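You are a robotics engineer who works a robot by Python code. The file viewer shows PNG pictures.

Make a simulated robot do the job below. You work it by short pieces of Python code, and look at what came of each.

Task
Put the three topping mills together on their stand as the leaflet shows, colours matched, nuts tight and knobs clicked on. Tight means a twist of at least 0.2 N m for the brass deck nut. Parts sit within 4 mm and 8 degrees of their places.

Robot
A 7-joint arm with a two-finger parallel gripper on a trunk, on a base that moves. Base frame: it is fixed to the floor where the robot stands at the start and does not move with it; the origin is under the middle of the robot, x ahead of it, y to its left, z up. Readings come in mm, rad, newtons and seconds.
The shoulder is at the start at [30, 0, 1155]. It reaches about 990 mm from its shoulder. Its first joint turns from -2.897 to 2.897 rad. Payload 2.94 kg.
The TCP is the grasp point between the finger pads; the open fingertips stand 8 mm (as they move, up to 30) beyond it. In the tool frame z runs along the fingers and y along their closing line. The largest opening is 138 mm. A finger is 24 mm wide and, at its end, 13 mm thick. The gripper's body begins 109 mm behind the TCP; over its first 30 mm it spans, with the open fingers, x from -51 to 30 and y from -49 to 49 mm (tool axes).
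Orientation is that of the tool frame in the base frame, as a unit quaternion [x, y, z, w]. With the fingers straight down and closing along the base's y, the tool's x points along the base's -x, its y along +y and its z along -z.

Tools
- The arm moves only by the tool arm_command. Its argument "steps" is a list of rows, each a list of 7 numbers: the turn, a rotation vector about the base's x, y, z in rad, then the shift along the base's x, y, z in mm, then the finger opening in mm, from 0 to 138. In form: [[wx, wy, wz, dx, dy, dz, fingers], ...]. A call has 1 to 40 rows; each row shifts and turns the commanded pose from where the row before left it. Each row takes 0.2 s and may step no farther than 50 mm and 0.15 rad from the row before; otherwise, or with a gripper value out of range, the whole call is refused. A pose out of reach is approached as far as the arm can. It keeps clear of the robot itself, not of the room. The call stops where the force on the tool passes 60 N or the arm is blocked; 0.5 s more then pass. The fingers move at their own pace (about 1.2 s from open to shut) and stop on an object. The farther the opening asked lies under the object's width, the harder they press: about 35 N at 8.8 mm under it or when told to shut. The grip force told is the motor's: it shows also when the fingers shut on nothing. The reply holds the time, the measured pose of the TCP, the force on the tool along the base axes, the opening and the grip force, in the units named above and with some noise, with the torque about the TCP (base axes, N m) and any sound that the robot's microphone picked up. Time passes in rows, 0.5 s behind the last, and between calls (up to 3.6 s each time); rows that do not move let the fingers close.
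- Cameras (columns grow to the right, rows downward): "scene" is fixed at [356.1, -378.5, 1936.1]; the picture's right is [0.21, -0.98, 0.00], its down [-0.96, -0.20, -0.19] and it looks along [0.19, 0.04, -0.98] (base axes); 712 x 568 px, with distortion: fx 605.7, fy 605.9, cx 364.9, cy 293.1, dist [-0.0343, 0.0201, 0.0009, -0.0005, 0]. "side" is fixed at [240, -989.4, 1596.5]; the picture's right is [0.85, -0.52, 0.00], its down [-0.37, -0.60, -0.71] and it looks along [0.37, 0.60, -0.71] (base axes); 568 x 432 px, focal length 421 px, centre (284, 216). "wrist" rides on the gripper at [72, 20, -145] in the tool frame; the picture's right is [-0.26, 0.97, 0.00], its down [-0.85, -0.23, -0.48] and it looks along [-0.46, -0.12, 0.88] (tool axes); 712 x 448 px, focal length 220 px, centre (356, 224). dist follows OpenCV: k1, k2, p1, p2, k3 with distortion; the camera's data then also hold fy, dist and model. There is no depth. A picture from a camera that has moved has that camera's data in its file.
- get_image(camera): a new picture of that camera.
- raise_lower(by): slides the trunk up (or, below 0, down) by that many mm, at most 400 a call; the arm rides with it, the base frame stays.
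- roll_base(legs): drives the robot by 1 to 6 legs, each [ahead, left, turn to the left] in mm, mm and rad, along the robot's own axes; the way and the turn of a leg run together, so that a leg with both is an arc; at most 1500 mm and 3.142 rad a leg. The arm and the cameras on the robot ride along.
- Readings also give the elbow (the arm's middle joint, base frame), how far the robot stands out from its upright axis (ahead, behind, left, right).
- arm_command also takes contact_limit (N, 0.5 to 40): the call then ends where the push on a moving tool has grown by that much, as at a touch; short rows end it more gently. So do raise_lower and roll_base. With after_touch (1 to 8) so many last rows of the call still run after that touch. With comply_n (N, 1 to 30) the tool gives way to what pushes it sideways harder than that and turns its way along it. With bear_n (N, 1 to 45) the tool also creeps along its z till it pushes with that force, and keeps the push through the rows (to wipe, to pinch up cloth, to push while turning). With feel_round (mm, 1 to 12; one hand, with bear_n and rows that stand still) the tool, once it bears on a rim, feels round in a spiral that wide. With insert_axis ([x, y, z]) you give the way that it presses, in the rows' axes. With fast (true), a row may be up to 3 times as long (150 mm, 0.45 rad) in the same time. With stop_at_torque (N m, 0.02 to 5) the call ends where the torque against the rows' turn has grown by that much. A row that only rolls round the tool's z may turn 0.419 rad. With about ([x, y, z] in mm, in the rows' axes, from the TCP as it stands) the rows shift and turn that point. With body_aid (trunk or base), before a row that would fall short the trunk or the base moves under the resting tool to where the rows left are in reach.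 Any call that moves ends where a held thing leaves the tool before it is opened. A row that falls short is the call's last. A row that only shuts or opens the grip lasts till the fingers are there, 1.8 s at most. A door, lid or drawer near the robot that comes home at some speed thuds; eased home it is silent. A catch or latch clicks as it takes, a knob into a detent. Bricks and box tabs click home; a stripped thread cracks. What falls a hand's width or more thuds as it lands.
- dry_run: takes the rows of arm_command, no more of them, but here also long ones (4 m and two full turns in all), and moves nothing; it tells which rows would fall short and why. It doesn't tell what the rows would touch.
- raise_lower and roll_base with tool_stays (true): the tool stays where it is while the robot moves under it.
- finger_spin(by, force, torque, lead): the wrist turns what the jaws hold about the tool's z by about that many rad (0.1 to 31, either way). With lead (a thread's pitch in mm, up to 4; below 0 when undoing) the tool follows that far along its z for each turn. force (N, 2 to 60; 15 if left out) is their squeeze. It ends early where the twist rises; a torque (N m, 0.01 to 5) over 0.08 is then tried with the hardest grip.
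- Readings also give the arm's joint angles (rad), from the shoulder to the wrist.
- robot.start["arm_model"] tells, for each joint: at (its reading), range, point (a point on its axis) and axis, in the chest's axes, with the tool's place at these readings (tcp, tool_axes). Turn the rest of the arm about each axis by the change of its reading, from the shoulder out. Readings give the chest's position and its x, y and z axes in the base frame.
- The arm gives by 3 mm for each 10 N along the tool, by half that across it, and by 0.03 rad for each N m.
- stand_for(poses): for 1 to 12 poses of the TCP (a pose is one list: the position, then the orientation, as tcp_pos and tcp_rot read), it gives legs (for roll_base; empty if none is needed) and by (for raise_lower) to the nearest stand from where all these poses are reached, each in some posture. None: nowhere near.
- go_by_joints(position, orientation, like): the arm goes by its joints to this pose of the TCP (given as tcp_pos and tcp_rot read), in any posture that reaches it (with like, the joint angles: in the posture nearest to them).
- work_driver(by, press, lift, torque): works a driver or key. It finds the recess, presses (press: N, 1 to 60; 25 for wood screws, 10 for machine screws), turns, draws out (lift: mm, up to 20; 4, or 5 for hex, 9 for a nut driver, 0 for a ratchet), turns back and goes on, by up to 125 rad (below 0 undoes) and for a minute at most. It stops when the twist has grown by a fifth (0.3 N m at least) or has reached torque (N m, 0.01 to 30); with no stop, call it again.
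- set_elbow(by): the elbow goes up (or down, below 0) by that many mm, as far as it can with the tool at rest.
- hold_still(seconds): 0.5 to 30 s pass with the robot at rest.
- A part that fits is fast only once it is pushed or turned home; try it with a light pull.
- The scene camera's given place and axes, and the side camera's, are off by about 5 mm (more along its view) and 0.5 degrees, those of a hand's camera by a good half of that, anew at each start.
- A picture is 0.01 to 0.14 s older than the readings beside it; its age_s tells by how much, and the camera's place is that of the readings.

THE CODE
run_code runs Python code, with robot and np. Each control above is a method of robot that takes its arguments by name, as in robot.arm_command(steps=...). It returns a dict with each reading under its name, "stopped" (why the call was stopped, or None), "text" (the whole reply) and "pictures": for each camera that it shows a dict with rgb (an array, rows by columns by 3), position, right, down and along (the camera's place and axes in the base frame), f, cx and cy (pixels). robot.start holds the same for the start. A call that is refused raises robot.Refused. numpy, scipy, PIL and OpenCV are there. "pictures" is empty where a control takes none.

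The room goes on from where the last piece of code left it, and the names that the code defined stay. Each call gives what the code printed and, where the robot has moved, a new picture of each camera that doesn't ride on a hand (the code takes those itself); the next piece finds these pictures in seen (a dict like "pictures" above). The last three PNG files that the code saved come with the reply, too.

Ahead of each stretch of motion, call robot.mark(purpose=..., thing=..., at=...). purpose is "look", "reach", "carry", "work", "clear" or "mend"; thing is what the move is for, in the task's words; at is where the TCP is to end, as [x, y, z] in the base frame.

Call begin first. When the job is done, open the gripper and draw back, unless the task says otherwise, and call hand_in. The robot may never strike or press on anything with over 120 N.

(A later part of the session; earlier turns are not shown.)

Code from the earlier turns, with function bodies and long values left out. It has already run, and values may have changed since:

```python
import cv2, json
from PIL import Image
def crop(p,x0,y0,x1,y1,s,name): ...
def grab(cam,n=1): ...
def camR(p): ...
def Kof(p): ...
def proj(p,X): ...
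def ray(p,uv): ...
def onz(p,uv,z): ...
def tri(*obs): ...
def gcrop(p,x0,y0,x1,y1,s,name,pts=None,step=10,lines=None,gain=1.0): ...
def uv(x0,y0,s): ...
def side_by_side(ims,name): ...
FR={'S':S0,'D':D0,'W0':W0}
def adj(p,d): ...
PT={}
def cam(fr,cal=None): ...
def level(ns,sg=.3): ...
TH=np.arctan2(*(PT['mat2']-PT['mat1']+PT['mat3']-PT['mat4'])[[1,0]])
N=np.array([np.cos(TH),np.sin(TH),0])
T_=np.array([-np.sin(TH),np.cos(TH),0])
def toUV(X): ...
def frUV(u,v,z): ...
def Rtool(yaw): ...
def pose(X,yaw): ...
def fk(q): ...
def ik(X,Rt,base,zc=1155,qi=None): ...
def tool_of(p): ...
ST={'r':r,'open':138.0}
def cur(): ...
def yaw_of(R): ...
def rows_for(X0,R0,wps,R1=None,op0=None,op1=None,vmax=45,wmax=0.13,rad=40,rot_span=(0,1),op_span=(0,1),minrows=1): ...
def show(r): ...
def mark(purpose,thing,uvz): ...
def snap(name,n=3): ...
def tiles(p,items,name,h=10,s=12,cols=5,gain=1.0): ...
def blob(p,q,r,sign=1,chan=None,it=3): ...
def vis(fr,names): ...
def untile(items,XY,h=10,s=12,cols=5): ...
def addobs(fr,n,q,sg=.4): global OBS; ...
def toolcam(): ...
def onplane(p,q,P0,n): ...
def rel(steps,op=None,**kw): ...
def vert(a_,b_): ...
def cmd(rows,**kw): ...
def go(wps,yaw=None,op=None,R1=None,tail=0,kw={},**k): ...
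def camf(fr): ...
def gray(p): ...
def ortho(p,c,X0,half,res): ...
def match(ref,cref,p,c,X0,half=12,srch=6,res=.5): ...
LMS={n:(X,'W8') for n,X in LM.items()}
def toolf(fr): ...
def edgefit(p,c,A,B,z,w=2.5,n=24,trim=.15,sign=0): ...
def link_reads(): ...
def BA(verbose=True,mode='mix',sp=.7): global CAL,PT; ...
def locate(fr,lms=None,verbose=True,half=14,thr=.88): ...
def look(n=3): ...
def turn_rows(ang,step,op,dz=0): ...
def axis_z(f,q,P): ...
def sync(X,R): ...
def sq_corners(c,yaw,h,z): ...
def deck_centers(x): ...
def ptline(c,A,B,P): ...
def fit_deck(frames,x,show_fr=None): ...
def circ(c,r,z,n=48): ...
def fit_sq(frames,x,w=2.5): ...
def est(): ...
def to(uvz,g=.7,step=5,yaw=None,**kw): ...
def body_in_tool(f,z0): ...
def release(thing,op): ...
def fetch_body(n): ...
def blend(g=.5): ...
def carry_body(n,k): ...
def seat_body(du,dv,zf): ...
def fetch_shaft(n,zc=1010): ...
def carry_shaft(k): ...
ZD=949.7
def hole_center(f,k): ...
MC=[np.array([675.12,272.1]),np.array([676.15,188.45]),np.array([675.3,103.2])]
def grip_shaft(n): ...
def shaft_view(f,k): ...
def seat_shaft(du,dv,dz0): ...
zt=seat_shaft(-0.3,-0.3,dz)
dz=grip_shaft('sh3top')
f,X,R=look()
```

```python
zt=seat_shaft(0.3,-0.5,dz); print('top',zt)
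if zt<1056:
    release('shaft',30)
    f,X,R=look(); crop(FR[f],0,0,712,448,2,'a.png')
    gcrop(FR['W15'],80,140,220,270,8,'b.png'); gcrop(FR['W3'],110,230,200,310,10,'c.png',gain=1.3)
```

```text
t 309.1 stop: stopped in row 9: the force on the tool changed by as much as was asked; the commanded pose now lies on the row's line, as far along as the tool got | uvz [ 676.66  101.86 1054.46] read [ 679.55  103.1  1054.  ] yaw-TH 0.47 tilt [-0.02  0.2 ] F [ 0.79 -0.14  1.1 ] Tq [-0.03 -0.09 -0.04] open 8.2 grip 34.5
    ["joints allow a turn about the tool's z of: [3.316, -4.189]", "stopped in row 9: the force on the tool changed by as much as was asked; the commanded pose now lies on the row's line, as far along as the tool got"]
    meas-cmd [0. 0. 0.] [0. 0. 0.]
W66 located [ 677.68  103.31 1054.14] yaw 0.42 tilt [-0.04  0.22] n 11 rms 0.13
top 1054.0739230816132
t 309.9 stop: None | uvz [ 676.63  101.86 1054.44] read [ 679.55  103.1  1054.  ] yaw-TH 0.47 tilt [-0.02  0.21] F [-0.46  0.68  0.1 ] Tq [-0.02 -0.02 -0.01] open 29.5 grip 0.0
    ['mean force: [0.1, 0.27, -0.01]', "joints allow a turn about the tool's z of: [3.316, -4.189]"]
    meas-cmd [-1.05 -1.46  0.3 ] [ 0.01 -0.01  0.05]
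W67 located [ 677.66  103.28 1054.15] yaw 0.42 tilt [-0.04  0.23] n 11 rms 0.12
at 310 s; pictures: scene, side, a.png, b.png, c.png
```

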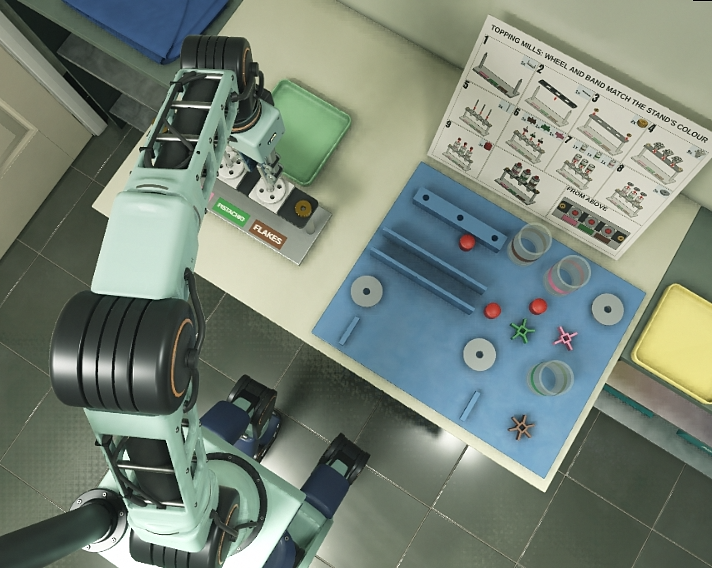

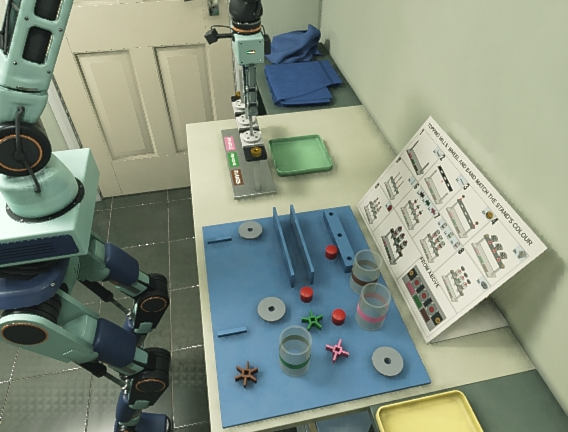

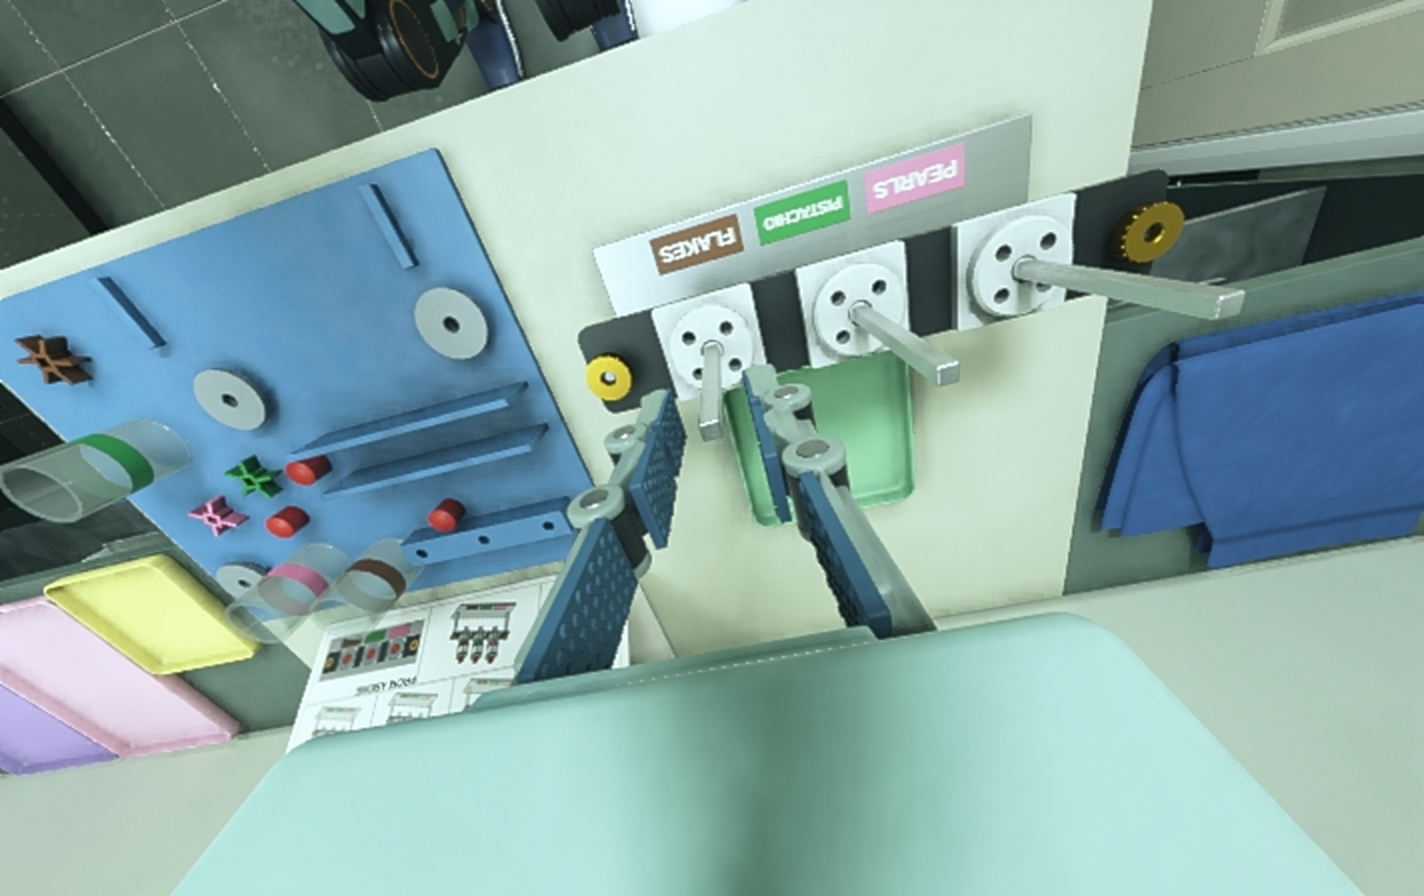

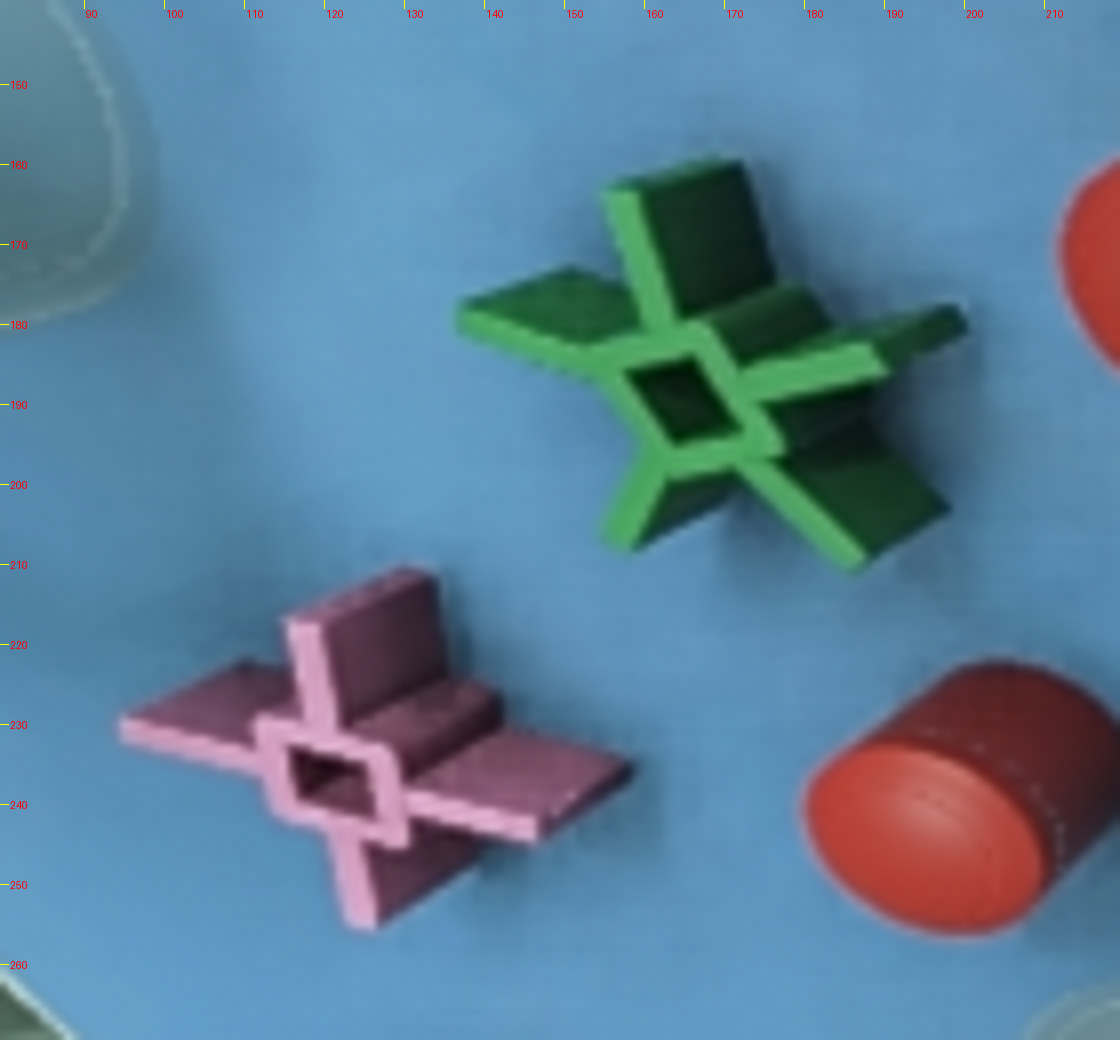

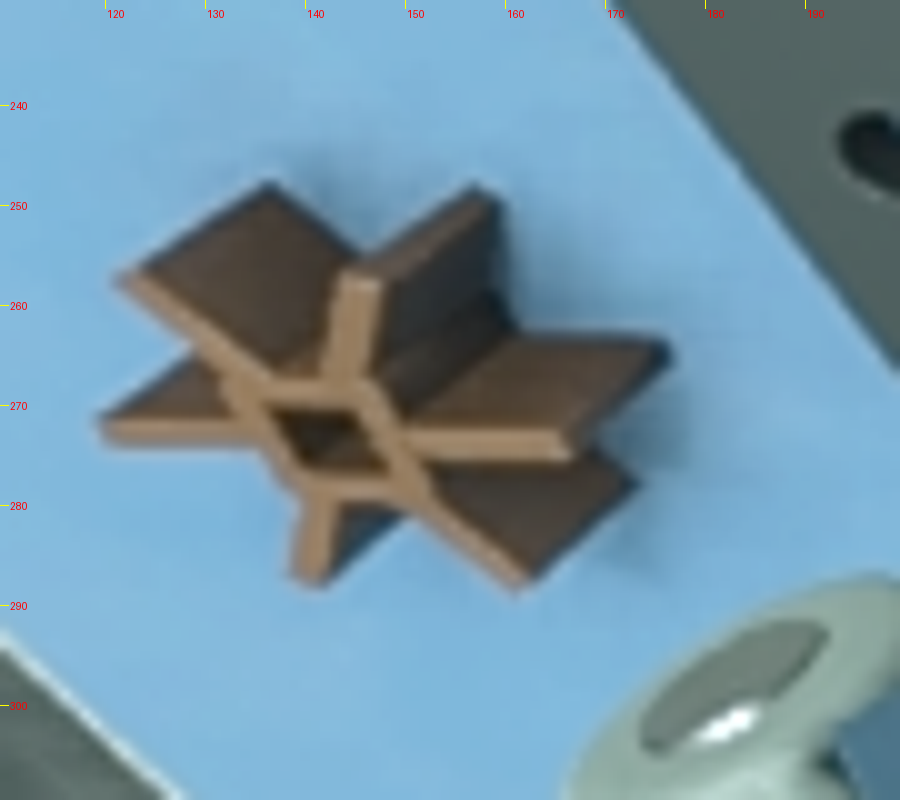

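```python
ZW=822.2
def ortho2(p,c,cu,z,half,res):
    g=np.arange(-half,half+1e-6,res); vv,uu=np.meshgrid(-g,-g)   # up = +u, left = +v
    X=frUV(cu[0],cu[1],z)+uu.reshape(-1,1)*N+vv.reshape(-1,1)*T_
    q=proj(c,X).astype(np.float32).reshape(len(g),len(g),2)
    return cv2.remap(p['f32'].astype(np.float32),q[...,0],q[...,1],cv2.INTER_CUBIC),uu,vv
def wheel_polys(nv,Rw=22.5,t=1.5,hub=7.,hole=4.4):
    P=[np.array([[-hub,-hub],[hub,-hub],[hub,hub],[-hub,hub]])]
    for k in range(nv):
        a_=2*np.pi*k/nv; M=np.array([[np.cos(a_),-np.sin(a_)],[np.sin(a_),np.cos(a_)]]); P.append(np.array([[5,-t],[Rw,-t],[Rw,t],[5,t]])@M.T)
    return P,np.array([[-hole,-hole],[hole,-hole],[hole,hole],[-hole,hole]])
def wheel_mask(uu,vv,x,nv,Rw=22.5,t=1.5,hub=7.,hole=4.4,soft=.35):
    c_,s_=np.cos(np.radians(x[2])),np.sin(np.radians(x[2])); a_=(uu-x[0])*c_+(vv-x[1])*s_; b_=-(uu-x[0])*s_+(vv-x[1])*c_
    m=np.maximum(abs(a_),abs(b_)); sd=m-hub
    for k in range(nv):
        an=2*np.pi*k/nv; r_=a_*np.cos(an)+b_*np.sin(an); w_=-a_*np.sin(an)+b_*np.cos(an)
        sd=np.minimum(sd,np.maximum(np.maximum(abs(w_)-t,r_-Rw),-r_))
    sd=np.maximum(sd,hole-m); return 1/(1+np.exp(np.clip(sd/soft,-30,30)))
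ims=[]
for n,frs in [('whP',['S','W15','W24','W44']),('whG',['S','W15','W24','W44']),('whB',['S','W2','W3','W5'])]:
    t=toUV(PT[n])
    for fr in frs:
        im,uu,vv=ortho2(FR[fr],camf(fr),t[:2],ZW,30,.2); ims.append(np.clip(im,0,255).astype(np.uint8))
Image.fromarray(np.vstack([np.hstack(ims[4*i:4*i+4]) for i in range(3)])).save('a.png')
```

```text
at 310 s; pictures: a.png
```

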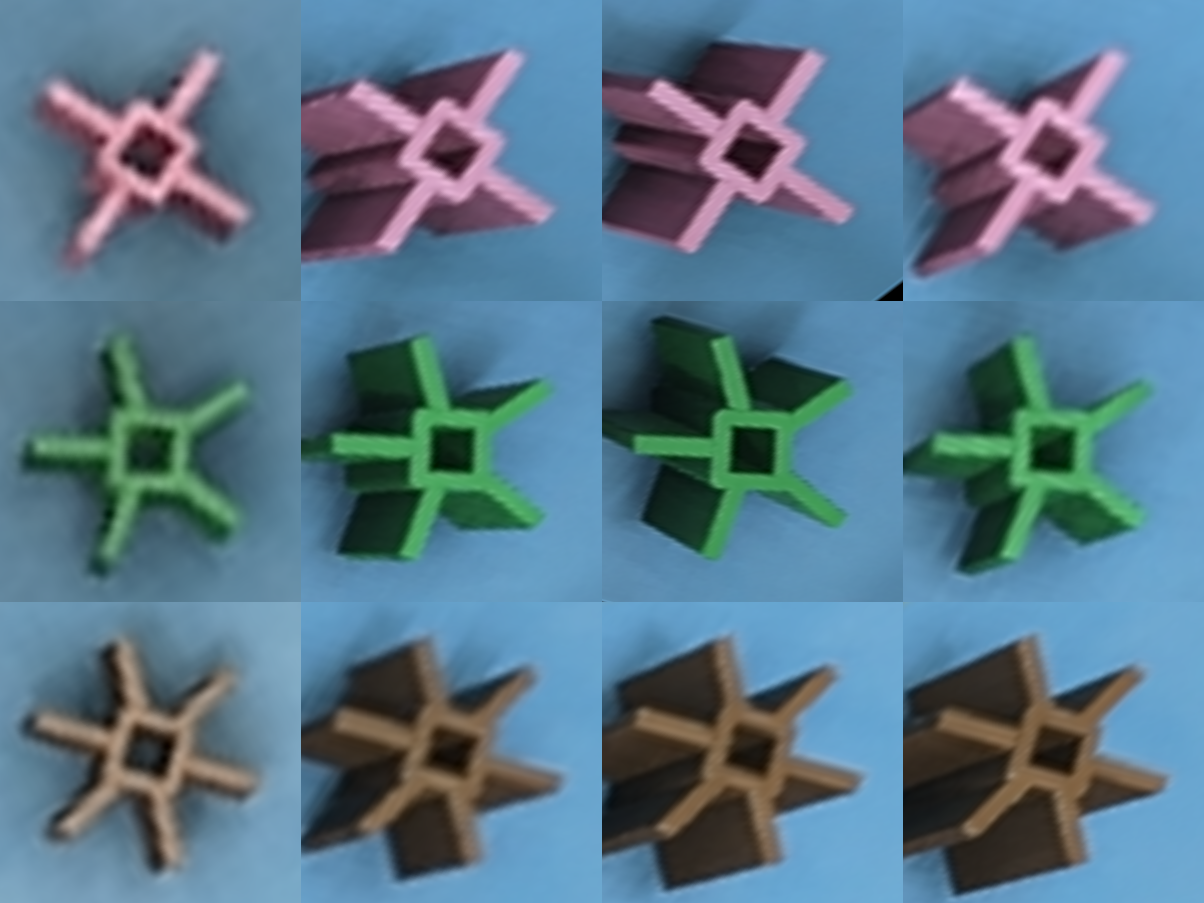

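```python
from scipy.optimize import minimize
WP=dict(Rw=23.5,t=1.65,hub=7.5,hole=4.4)
def fit_wheel_img(im,uu,vv,x,nv,wt=None):
    x=np.array(x,float)
    for it in range(2):
        m=wheel_mask(uu,vv,x,nv,**WP); ok=(m>.8) if wt is None else (m>.8)&(wt>0)
        ct=np.median(im[ok],0); d=np.linalg.norm(im-ct,axis=2); tp=np.clip(1.25-d/(0.5*np.percentile(d,60)+10),0,1)
        if wt is None: w_=np.ones_like(tp)
        else: w_=wt
        f=lambda y:(w_*(wheel_mask(uu,vv,y,nv,**WP)-tp)**2).sum()
        x=minimize(f,x,method='Nelder-Mead',options=dict(initial_simplex=x+np.vstack([np.zeros(3),np.diag([.8,.8,3])]),xatol=.01,fatol=.01)).x
    return x
WH={}
for n,nv,th0,frs in [('whP',4,-33.5,['S','W15','W24','W44','W16']),('whG',5,85.5,['S','W15','W24','W44','W16']),('whB',6,74,['S','W2','W3','W5'])]:
    t=toUV(PT[n]); out=[]
    for fr in frs:
        im,uu,vv=ortho2(FR[fr],camf(fr),t[:2],ZW,28,.3); x=fit_wheel_img(im,uu,vv,[0,0,th0],nv); out.append(x+[t[0],t[1],0])
    print(n,np.array(out)); WH[n]=np.median(out,0)
print(WH)
# shaft tops now
i=vis('W67',[]); 
side_by_side([gcrop(FR['W67'],340,200,370,230,12,None,step=5),gcrop(FR['W67'],458,170,488,200,12,None,step=5),gcrop(FR['W67'],598,135,628,165,12,None,step=5)],'a.png')
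side_by_side([gcrop(FR['W65'],435,160,465,190,12,None,step=5),gcrop(FR['W65'],545,130,575,160,12,None,step=5),gcrop(FR['W60'],460,170,490,200,12,None,step=5)],'b.png')
```

```text
whP [[ 752.16 -476.35  -33.9 ]
 [ 752.32 -476.8   -33.91]
 [ 752.21 -476.71  -33.92]
 [ 752.31 -476.58  -34.09]
 [ 752.29 -476.79  -33.93]]
whG [[ 721.35 -401.57   86.99]
 [ 721.36 -401.75   86.94]
 [ 721.29 -401.67   87.02]
 [ 721.4  -401.63   86.74]
 [ 721.38 -401.73   86.97]]
whB [[ 569.01 -487.47   73.35]
 [ 569.06 -487.05   73.24]
 [ 569.18 -486.72   73.23]
 [ 569.05 -487.47   73.29]]
{'whP': array([ 752.29, -476.71,  -33.92]), 'whG': array([ 721.36, -401.67,   86.97]), 'whB': array([ 569.05, -487.26,   73.26])}
at 310 s; pictures: a.png, b.png
```

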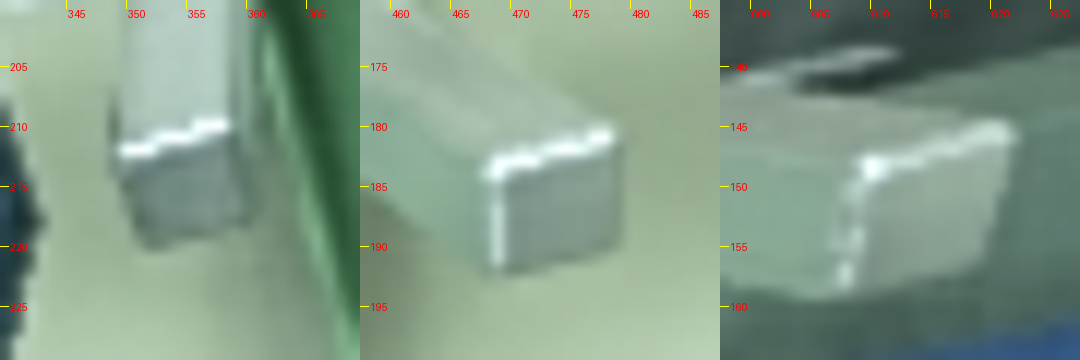

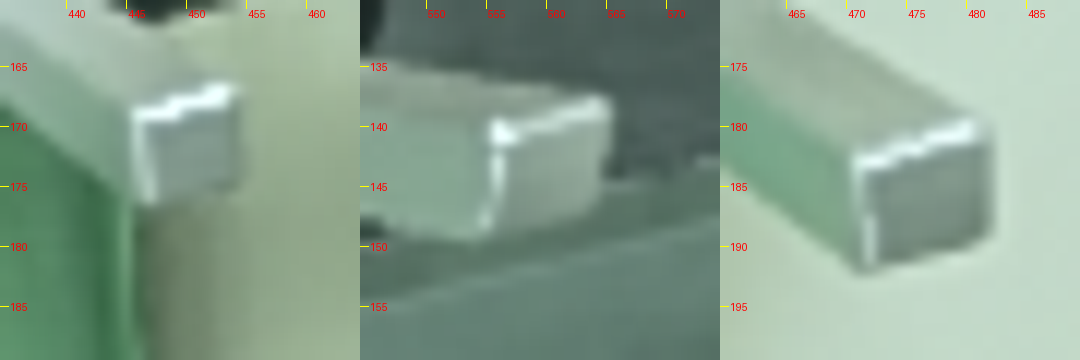

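```python
SH=[tri((camf('W67'),(614.8,152.3)),(camf('W65'),(560.1,143.6)),(camf('W60'),(476.75,186.1)),(camf('W54'),(355.7,216.4))),
    tri((camf('W67'),(474.0,186.7)),(camf('W65'),(450.5,171.8)),(camf('W60'),(355.2,216.6)))]
for s_ in SH: print(toUV(s_[0]),s_[1])
ZS=float(np.mean([SH[0][0][2],SH[1][0][2]]))
SH=[toUV(SH[0][0]),toUV(SH[1][0]),toUV(onz(camf('W67'),(355.1,215.2),ZS))]; print(SH)
LMS['whB']=(PT['whB'].copy(),'W2'); LMS['lid3']=(PT['lid3'].copy(),'W15'); LMS['mat4']=(PT['mat4'].copy(),'W2')
def fetch(thing,tgt,zlook,yaw,op,zc=1115,zmid=975):
    u0,v0,z0=toUV(ST['cmd']); mark('reach',thing,tgt)
    go([(u0,v0,zc),(u0+.25*(tgt[0]-u0),min(v0-60,20),zc-5),(tgt[0],tgt[1],zmid),(tgt[0],tgt[1],zlook)],yaw=yaw,op=op,rad=[25,60,35],op_span=(.1,.7),rot_span=(.1,.8))
    return look()
def wheel_world(f,n,nv):
    im,uu,vv=ortho2(FR[f],camf(f),WH[n][:2],ZW,28,.3); x=fit_wheel_img(im,uu,vv,[0,0,WH[n][2]],nv); return x+[WH[n][0],WH[n][1],0]
w=WH['whP']; blend()
f,X,R=fetch('pink wheel',(w[0],w[1],841),862,w[2],62)
print(wheel_world(f,'whP',4)); crop(FR[f],0,0,712,448,2,'a.png')
```

```text
[ 674.15  272.87 1054.84] [array([ 0.21, -0.36]), array([-0.03,  0.24]), array([-0.13,  0.15]), array([ 0.02, -0.1 ])]
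[ 674.98  187.02 1055.08] [array([ 0.04, -0.36]), array([-0.08,  0.08]), array([0.07, 0.24])]
[array([ 674.15,  272.87, 1054.84]), array([ 674.98,  187.02, 1055.08]), array([ 675.82,  103.14, 1054.96])]
t 314.3 stop: None | uvz [ 753.89 -476.6   863.01] read [ 754.65 -476.41  862.6 ] yaw-TH -33.73 tilt [ 0.09 -0.23] F [ 0.67 -0.39 -0.1 ] Tq [0.02 0.01 0.  ] open 62.1 grip 0.0
    ["joints allow a turn about the tool's z of: [3.491, -3.316]"]
    meas-cmd [1.6  0.11 1.01] [ 0.09 -0.23  0.19]
W68 located [ 754.2  -475.94  863.84] yaw -34.35 tilt [ 0.3  -0.45] n 4 rms 0.36
[ 752.14 -476.06  -34.57]
at 314 s; pictures: scene, side, a.png
```

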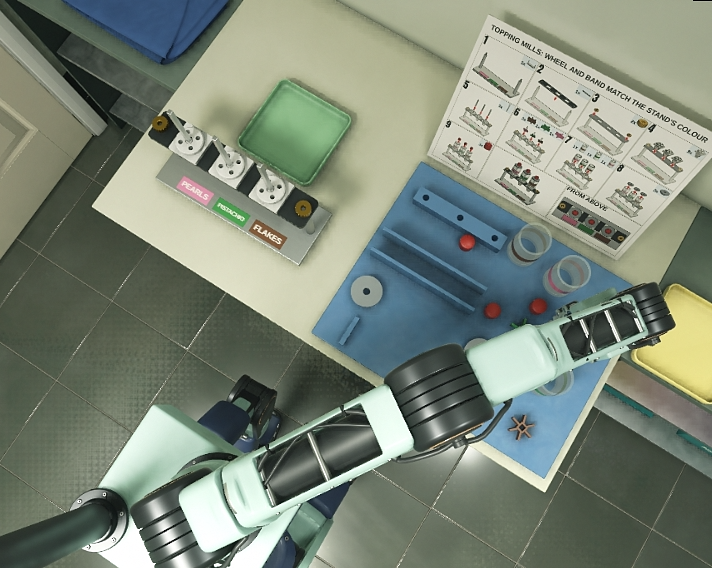

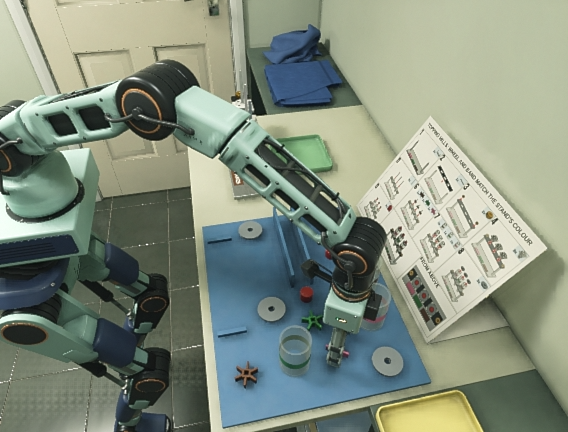

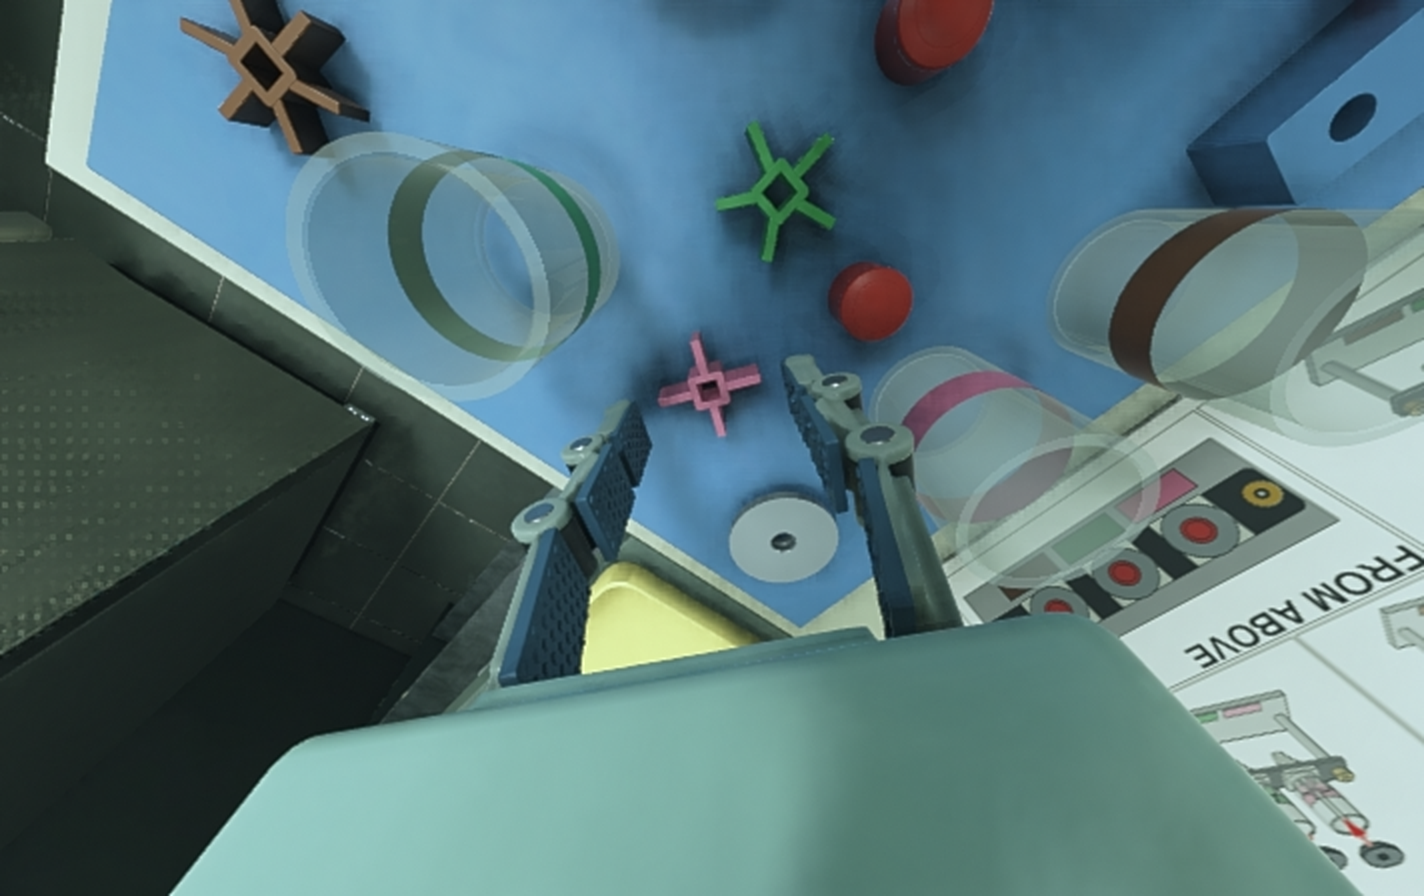

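```python
for n in ['whP','whG','whB','whP24']: LMS.pop(n,None)
def wheel_in_tool(f,nv,z,x0):
    """wheel's top face fitted in the tool frame; returns x,y,theta about tool z"""
    tc=toolcam(); g=np.arange(-26,26.01,.3); bb,aa=np.meshgrid(g,g)
    q=proj(tc,np.c_[aa.ravel(),bb.ravel(),np.full(aa.size,z)]).astype(np.float32).reshape(len(g),len(g),2)
    im=cv2.remap(FR[f]['f32'].astype(np.float32),q[...,0],q[...,1],cv2.INTER_CUBIC)
    x=fit_wheel_img(im,aa,bb,x0,nv,wt=(abs(bb)<17).astype(float))
    c_,s_=np.cos(np.radians(x[2])),np.sin(np.radians(x[2])); M=np.array([[c_,-s_],[s_,c_]])
    P,Hl=wheel_polys(nv,**WP); L=[proj(tc,np.c_[np.vstack([p,p[:1]])@M.T+x[:2],np.full(5,z)]) for p in P+[Hl]]
    return x,L
def grip_wheel(n,nv,tgt,yaw,op,x0):
    r=to(tgt,g=.5,yaw=None,step=7,contact_limit=5)
    if r['stopped']: print('touched'); return None
    rel([(0,0,0)],op=op)
    f,X,R=look(); z=.5*(X[2]+ST['r']['tcp_pos'][2])-ZW
    x,L=wheel_in_tool(f,nv,z,x0); print('in hand',x,z); gcrop(FR[f],300,155,410,255,8,'a.png',lines=L,gain=1.3)
    blend(.4)
    return x,z
ww=wheel_world(f,'whP',4)
xw,zw=grip_wheel('whP',4,(ww[0],ww[1],842),w[2],37,[0,0,90])
```

```text
t 315.5 stop: None | uvz [ 753.34 -475.73  841.66] read [ 752.84 -476.11  839.1 ] yaw-TH -33.79 tilt [ 0.01 -0.32] F [ 0.43  0.58 -0.4 ] Tq [ 0.02 -0.    0.05] open 62.1 grip 0.0
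    ["joints allow a turn about the tool's z of: [3.491, -3.316]"]
    meas-cmd [2.08 1.04 1.5 ] [ 0.01 -0.32  0.13]
t 316.3 stop: None | uvz [ 753.47 -475.71  841.68] read [ 752.93 -476.08  839.2 ] yaw-TH -33.79 tilt [ 0.   -0.33] F [ 0.16 -0.15 -0.4 ] Tq [ 0.01 -0.02  0.03] open 46.6 grip 31.5
    ['mean force: [0.02, -0.08, 0.03]', "joints allow a turn about the tool's z of: [3.491, -3.316]"]
    meas-cmd [2.21 1.06 1.52] [ 0.   -0.33  0.14]
W69 located [ 752.83 -476.23  840.24] yaw -33.80 tilt [-0.   -0.33] n 1 rms 0.02
in hand [ 0.93 -0.18 90.12] 17.522493668198877
at 316 s; pictures: scene, side, a.png
```

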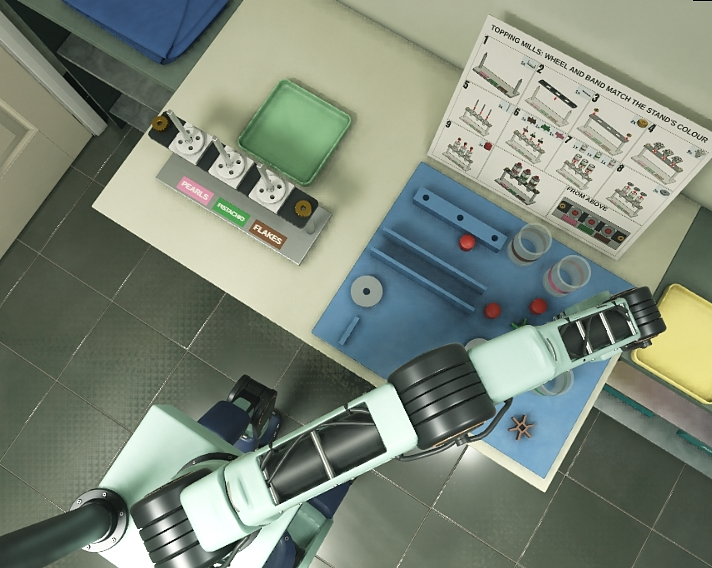

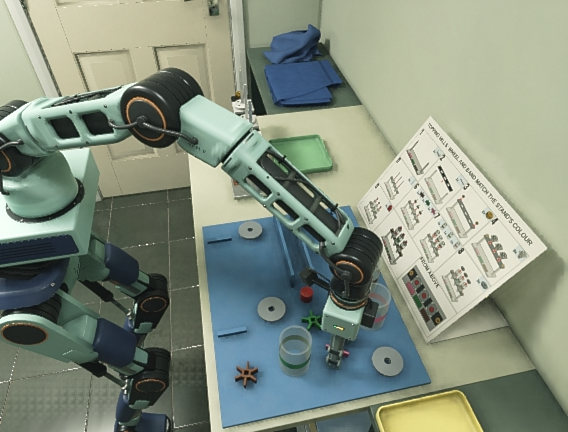

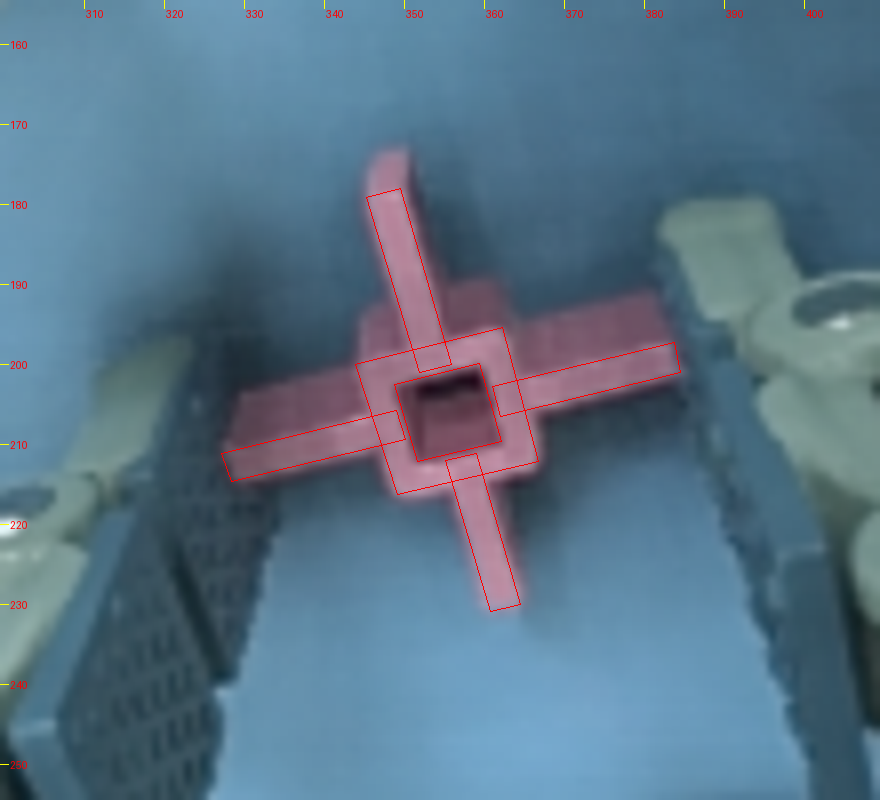

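```python
def carry_wheel(thing,k,xw,zw,yaw):
    u0,v0,_=toUV(ST['cmd']); Rz=Rtool(TH+np.radians(yaw)).as_matrix(); o=toUV(Rz@[xw[0],xw[1],0])
    tu,tv=SH[k][0]-o[0],SH[k][1]-o[1]; mark('carry',thing,(tu,tv,ZD+16.5+zw))
    zl=ZS+zw+16.5+9
    go([(u0,v0,975),(u0+.6*(tu-u0),min(tv-60,0),zl+35),(tu,tv,zl+38),(tu,tv,zl)],yaw=yaw,rad=[50,60,20],rot_span=(.12,.8))
    return look()
def wheel_check(f,k,nv,xw,zw):
    X,R=toolf(f); x,L=wheel_in_tool(f,nv,zw,xw); b=toUV(X+R@[x[0],x[1],zw+16.5]); d=SH[k]-b
    print('in hand',x,'shaft - hole',d,'yaw err',((np.degrees(yaw_of(R)-TH)-x[2])+45)%90-45)
    C=sq_corners(SH[k][:2],0.2,4,ZS); L2=[proj(camf(f),np.array(C+[C[0]]))]
    gcrop(FR[f],310,155,400,245,9,'a.png',lines=L[-1:]+L2,gain=1.1); return d
f,X,R=carry_wheel('pink wheel',0,xw,zw+.3,0.4); zw+=.3
d=wheel_check(f,0,4,xw,zw)
```

```text
t 321.6 stop: None | uvz [ 672.37  272.16 1098.59] read [ 674.68  270.63 1097.9 ] yaw-TH 0.09 tilt [0.12 0.05] F [-0.81 -0.4  -0.6 ] Tq [ 0.04 -0.02  0.01] open 46.6 grip 30.9
    ["joints allow a turn about the tool's z of: [2.443, -4.189]"]
    meas-cmd [-2.71 -0.89  0.31] [ 0.12  0.05 -0.31]
W70 located [ 673.65  271.3  1098.48] yaw 0.09 tilt [0.1  0.06] n 10 rms 0.08
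in hand [ 1.29 -0.24 90.34] shaft - hole [ 1.84  1.75 -9.32] yaw err -0.25048905686156786
at 322 s; pictures: scene, side, a.png
```

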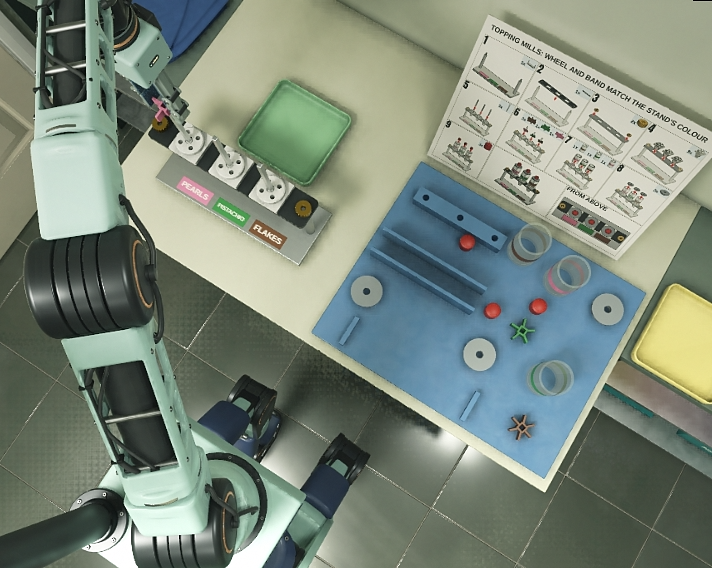

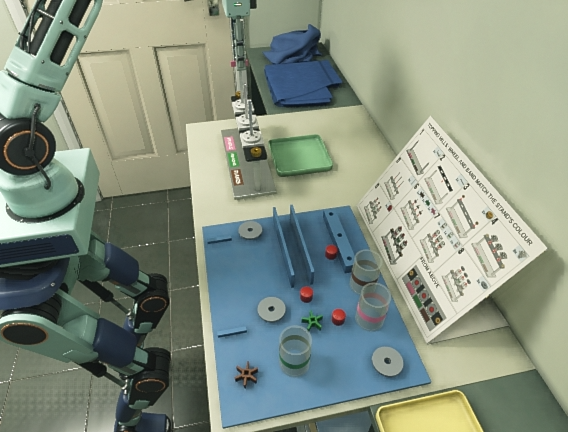

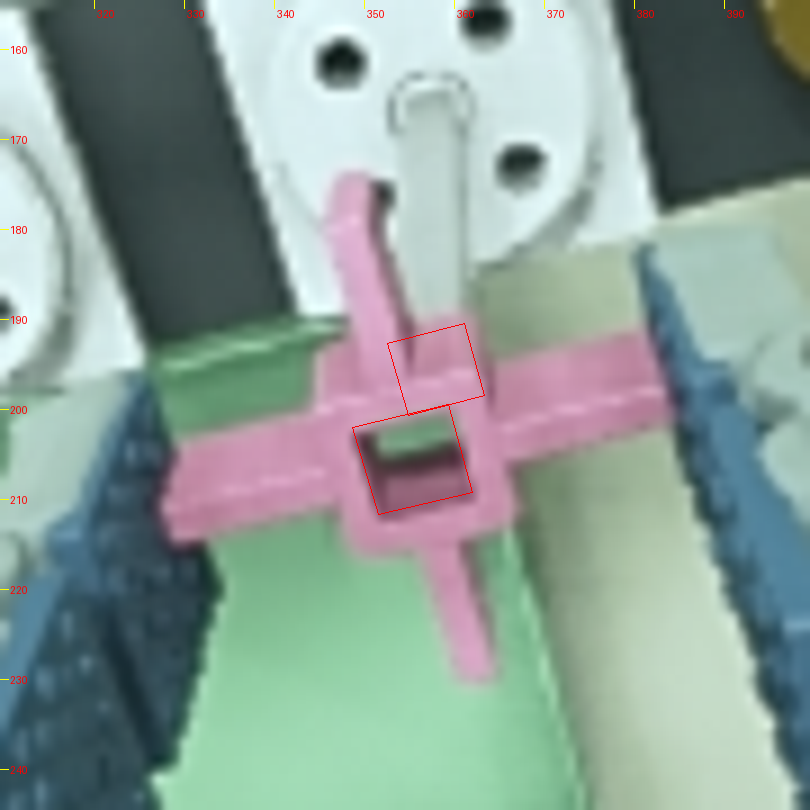

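```python
xw=np.array([0.85,-0.18,90.12])
def hole_off(k,xw,zw):
    X,R=ST['LX'],ST['LR']; d=SH[k]-toUV(X+R@[xw[0],xw[1],zw+16.5]); print('shaft - hole',d); return d
d=hole_off(0,xw,zw)
rel([(d[0]*.8,d[1]*.8,-3),(0,0,-3)])
f,X,R=look(); d=hole_off(0,xw,zw); wheel_check(f,0,4,xw,zw)
```

```text
shaft - hole [ 1.39  1.69 -9.32]
t 322.4 stop: None | uvz [ 675.47  274.38 1092.7 ] read [ 675.75  273.25 1091.5 ] yaw-TH 0.15 tilt [0.06 0.06] F [ 0.47 -1.    0.5 ] Tq [ 0.   -0.01 -0.01] open 46.6 grip 30.6
    ["joints allow a turn about the tool's z of: [2.443, -4.189]"]
    meas-cmd [-0.72 -0.04  0.42] [ 0.06  0.06 -0.25]
W71 located [ 675.66  273.8  1092.01] yaw 0.12 tilt [0.07 0.07] n 10 rms 0.09
shaft - hole [-0.61 -0.79 -2.85]
in hand [ 1.25 -0.26 90.28] shaft - hole [-0.22 -0.71 -2.85] yaw err -0.15779102060417927
at 322 s; pictures: scene, side, a.png
```

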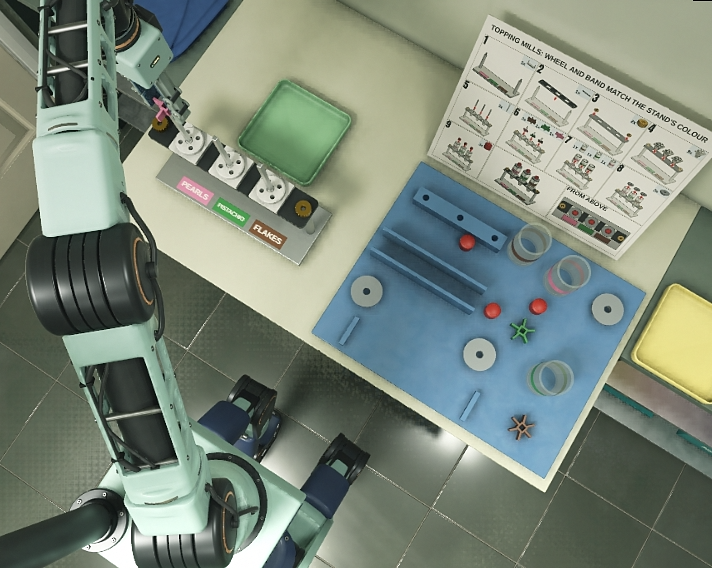

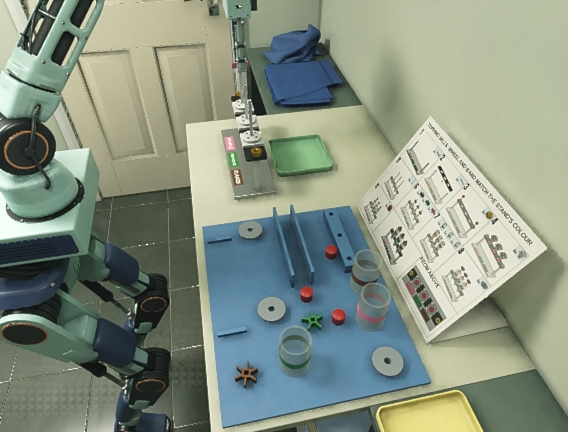

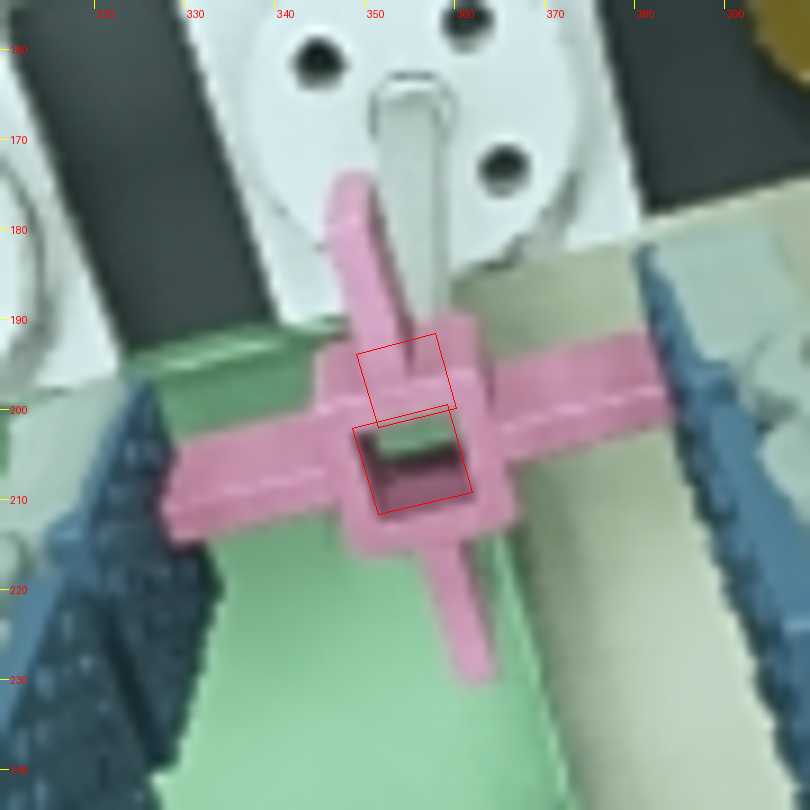

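```python
def slide_wheel(k,d,zw,g=.6):
    tot=ST['LX'][2]-(ZD+16.5+zw)+2.5; lat=np.r_[MC[k]-SH[k][:2]]
    first=[(d[0]*g,d[1]*g,-2),(0,0,-2.5),(0,0,-2.5),(0,0,-3),(0,0,-4),(0,0,-5)]
    rest=tot-19-6; n=int(np.ceil(rest/10))
    r=rel(first+[(lat[0]/n,lat[1]/n,-rest/n)]*n+[(0,0,-3),(0,0,-3)],contact_limit=4)
    f,X,R=look(); print('wheel bottom z',X[2]-zw-16.5)
    gcrop(FR[f],300,150,410,290,6,'a.png',gain=1.1); return X[2]-zw-16.5
zb=slide_wheel(0,d,zw)
```

```text
t 328.2 stop: stopped in row 17: the force on the tool changed by as much as was asked; the commanded pose now lies on the row's line, as far along as the tool got | uvz [675.25 273.86 984.42] read [675.81 273.38 983.2 ] yaw-TH 0.10 tilt [0.19 0.09] F [-0.28 -0.1   0.6 ] Tq [-0.01  0.01 -0.02] open 46.6 grip 30.9
    ["joints allow a turn about the tool's z of: [2.793, -4.189]", "stopped in row 17: the force on the tool changed by as much as was asked; the commanded pose now lies on the row's line, as far along as the tool got"]
    meas-cmd [0. 0. 0.] [0. 0. 0.]
W72 located [676.02 273.69 983.75] yaw 0.09 tilt [0.16 0.09] n 10 rms 0.14
wheel bottom z 949.4248047346031
at 328 s; pictures: scene, side, a.png
```

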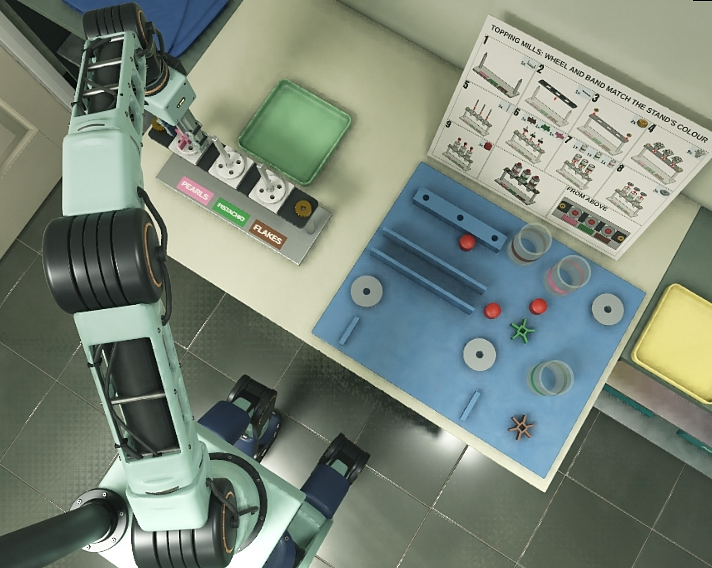

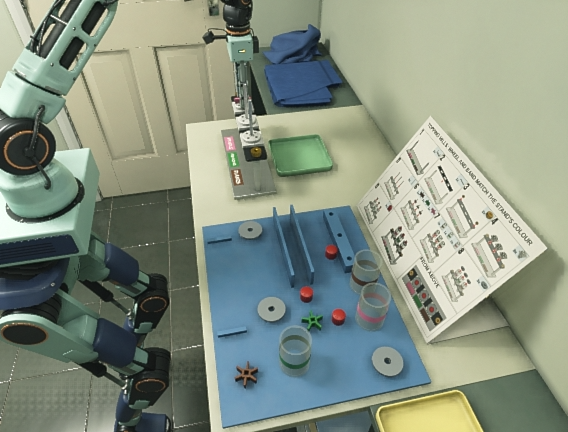

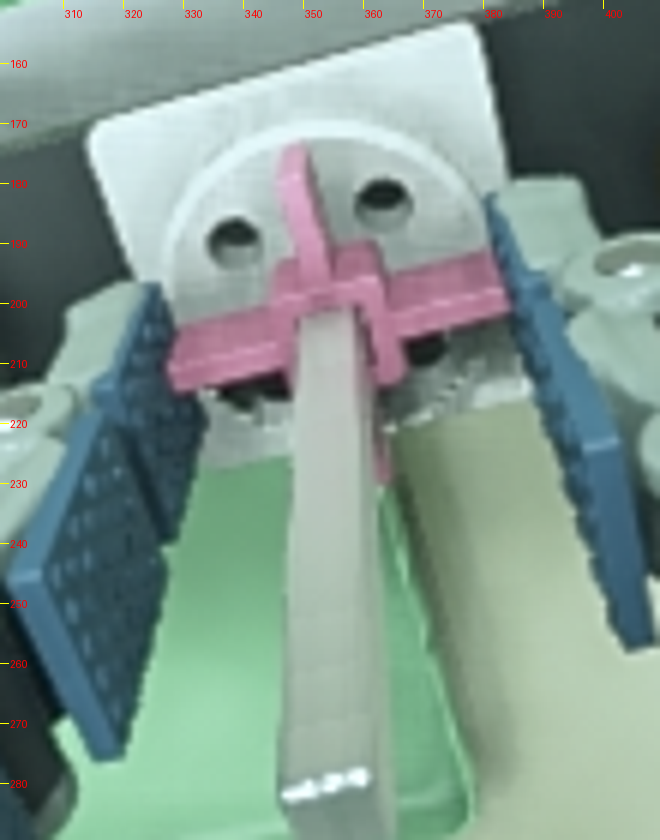

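```python
release('pink wheel',60)
w=WH['whG']; g_off=2.1*np.array([np.cos(np.radians(w[2])),np.sin(np.radians(w[2]))])
f,X,R=fetch('green wheel',(w[0]+g_off[0],w[1]+g_off[1],841),862,w[2]-90,58,zc=1120)
ww=wheel_world(f,'whG',5); print(ww, ww[:2]+g_off-toUV(X)[:2]); crop(FR[f],0,0,712,448,1.5,'a.png')
```

```text
t 328.7 stop: None | uvz [675.25 273.86 984.32] read [675.71 273.34 983.1 ] yaw-TH 0.11 tilt [0.19 0.09] F [-0.91 -0.12 -0.6 ] Tq [ 0.03 -0.03  0.03] open 59.4 grip 0.1
    ['mean force: [0.27, -0.24, -0.03]', "joints allow a turn about the tool's z of: [2.793, -4.189]"]
    meas-cmd [-0.77  0.17  0.58] [ 0.04 -0.    0.01]
t 333.9 stop: None | uvz [ 722.33 -400.49  861.91] read [ 722.03 -400.06  861.2 ] yaw-TH -2.68 tilt [-0.11 -0.05] F [-0.21 -0.29 -0.2 ] Tq [-0.03 -0.    0.03] open 58.7 grip 0.1
    ["joints allow a turn about the tool's z of: [4.014, -3.142]"]
    meas-cmd [ 0.85 -0.92 -0.09] [-0.11 -0.05  0.35]
W73 located [ 722.78 -400.39  861.52] yaw -2.68 tilt [-0.12 -0.06] n 1 rms 0.02
[ 721.48 -401.04   86.49] [-1.19  1.45]
at 334 s; pictures: scene, side, a.png
```

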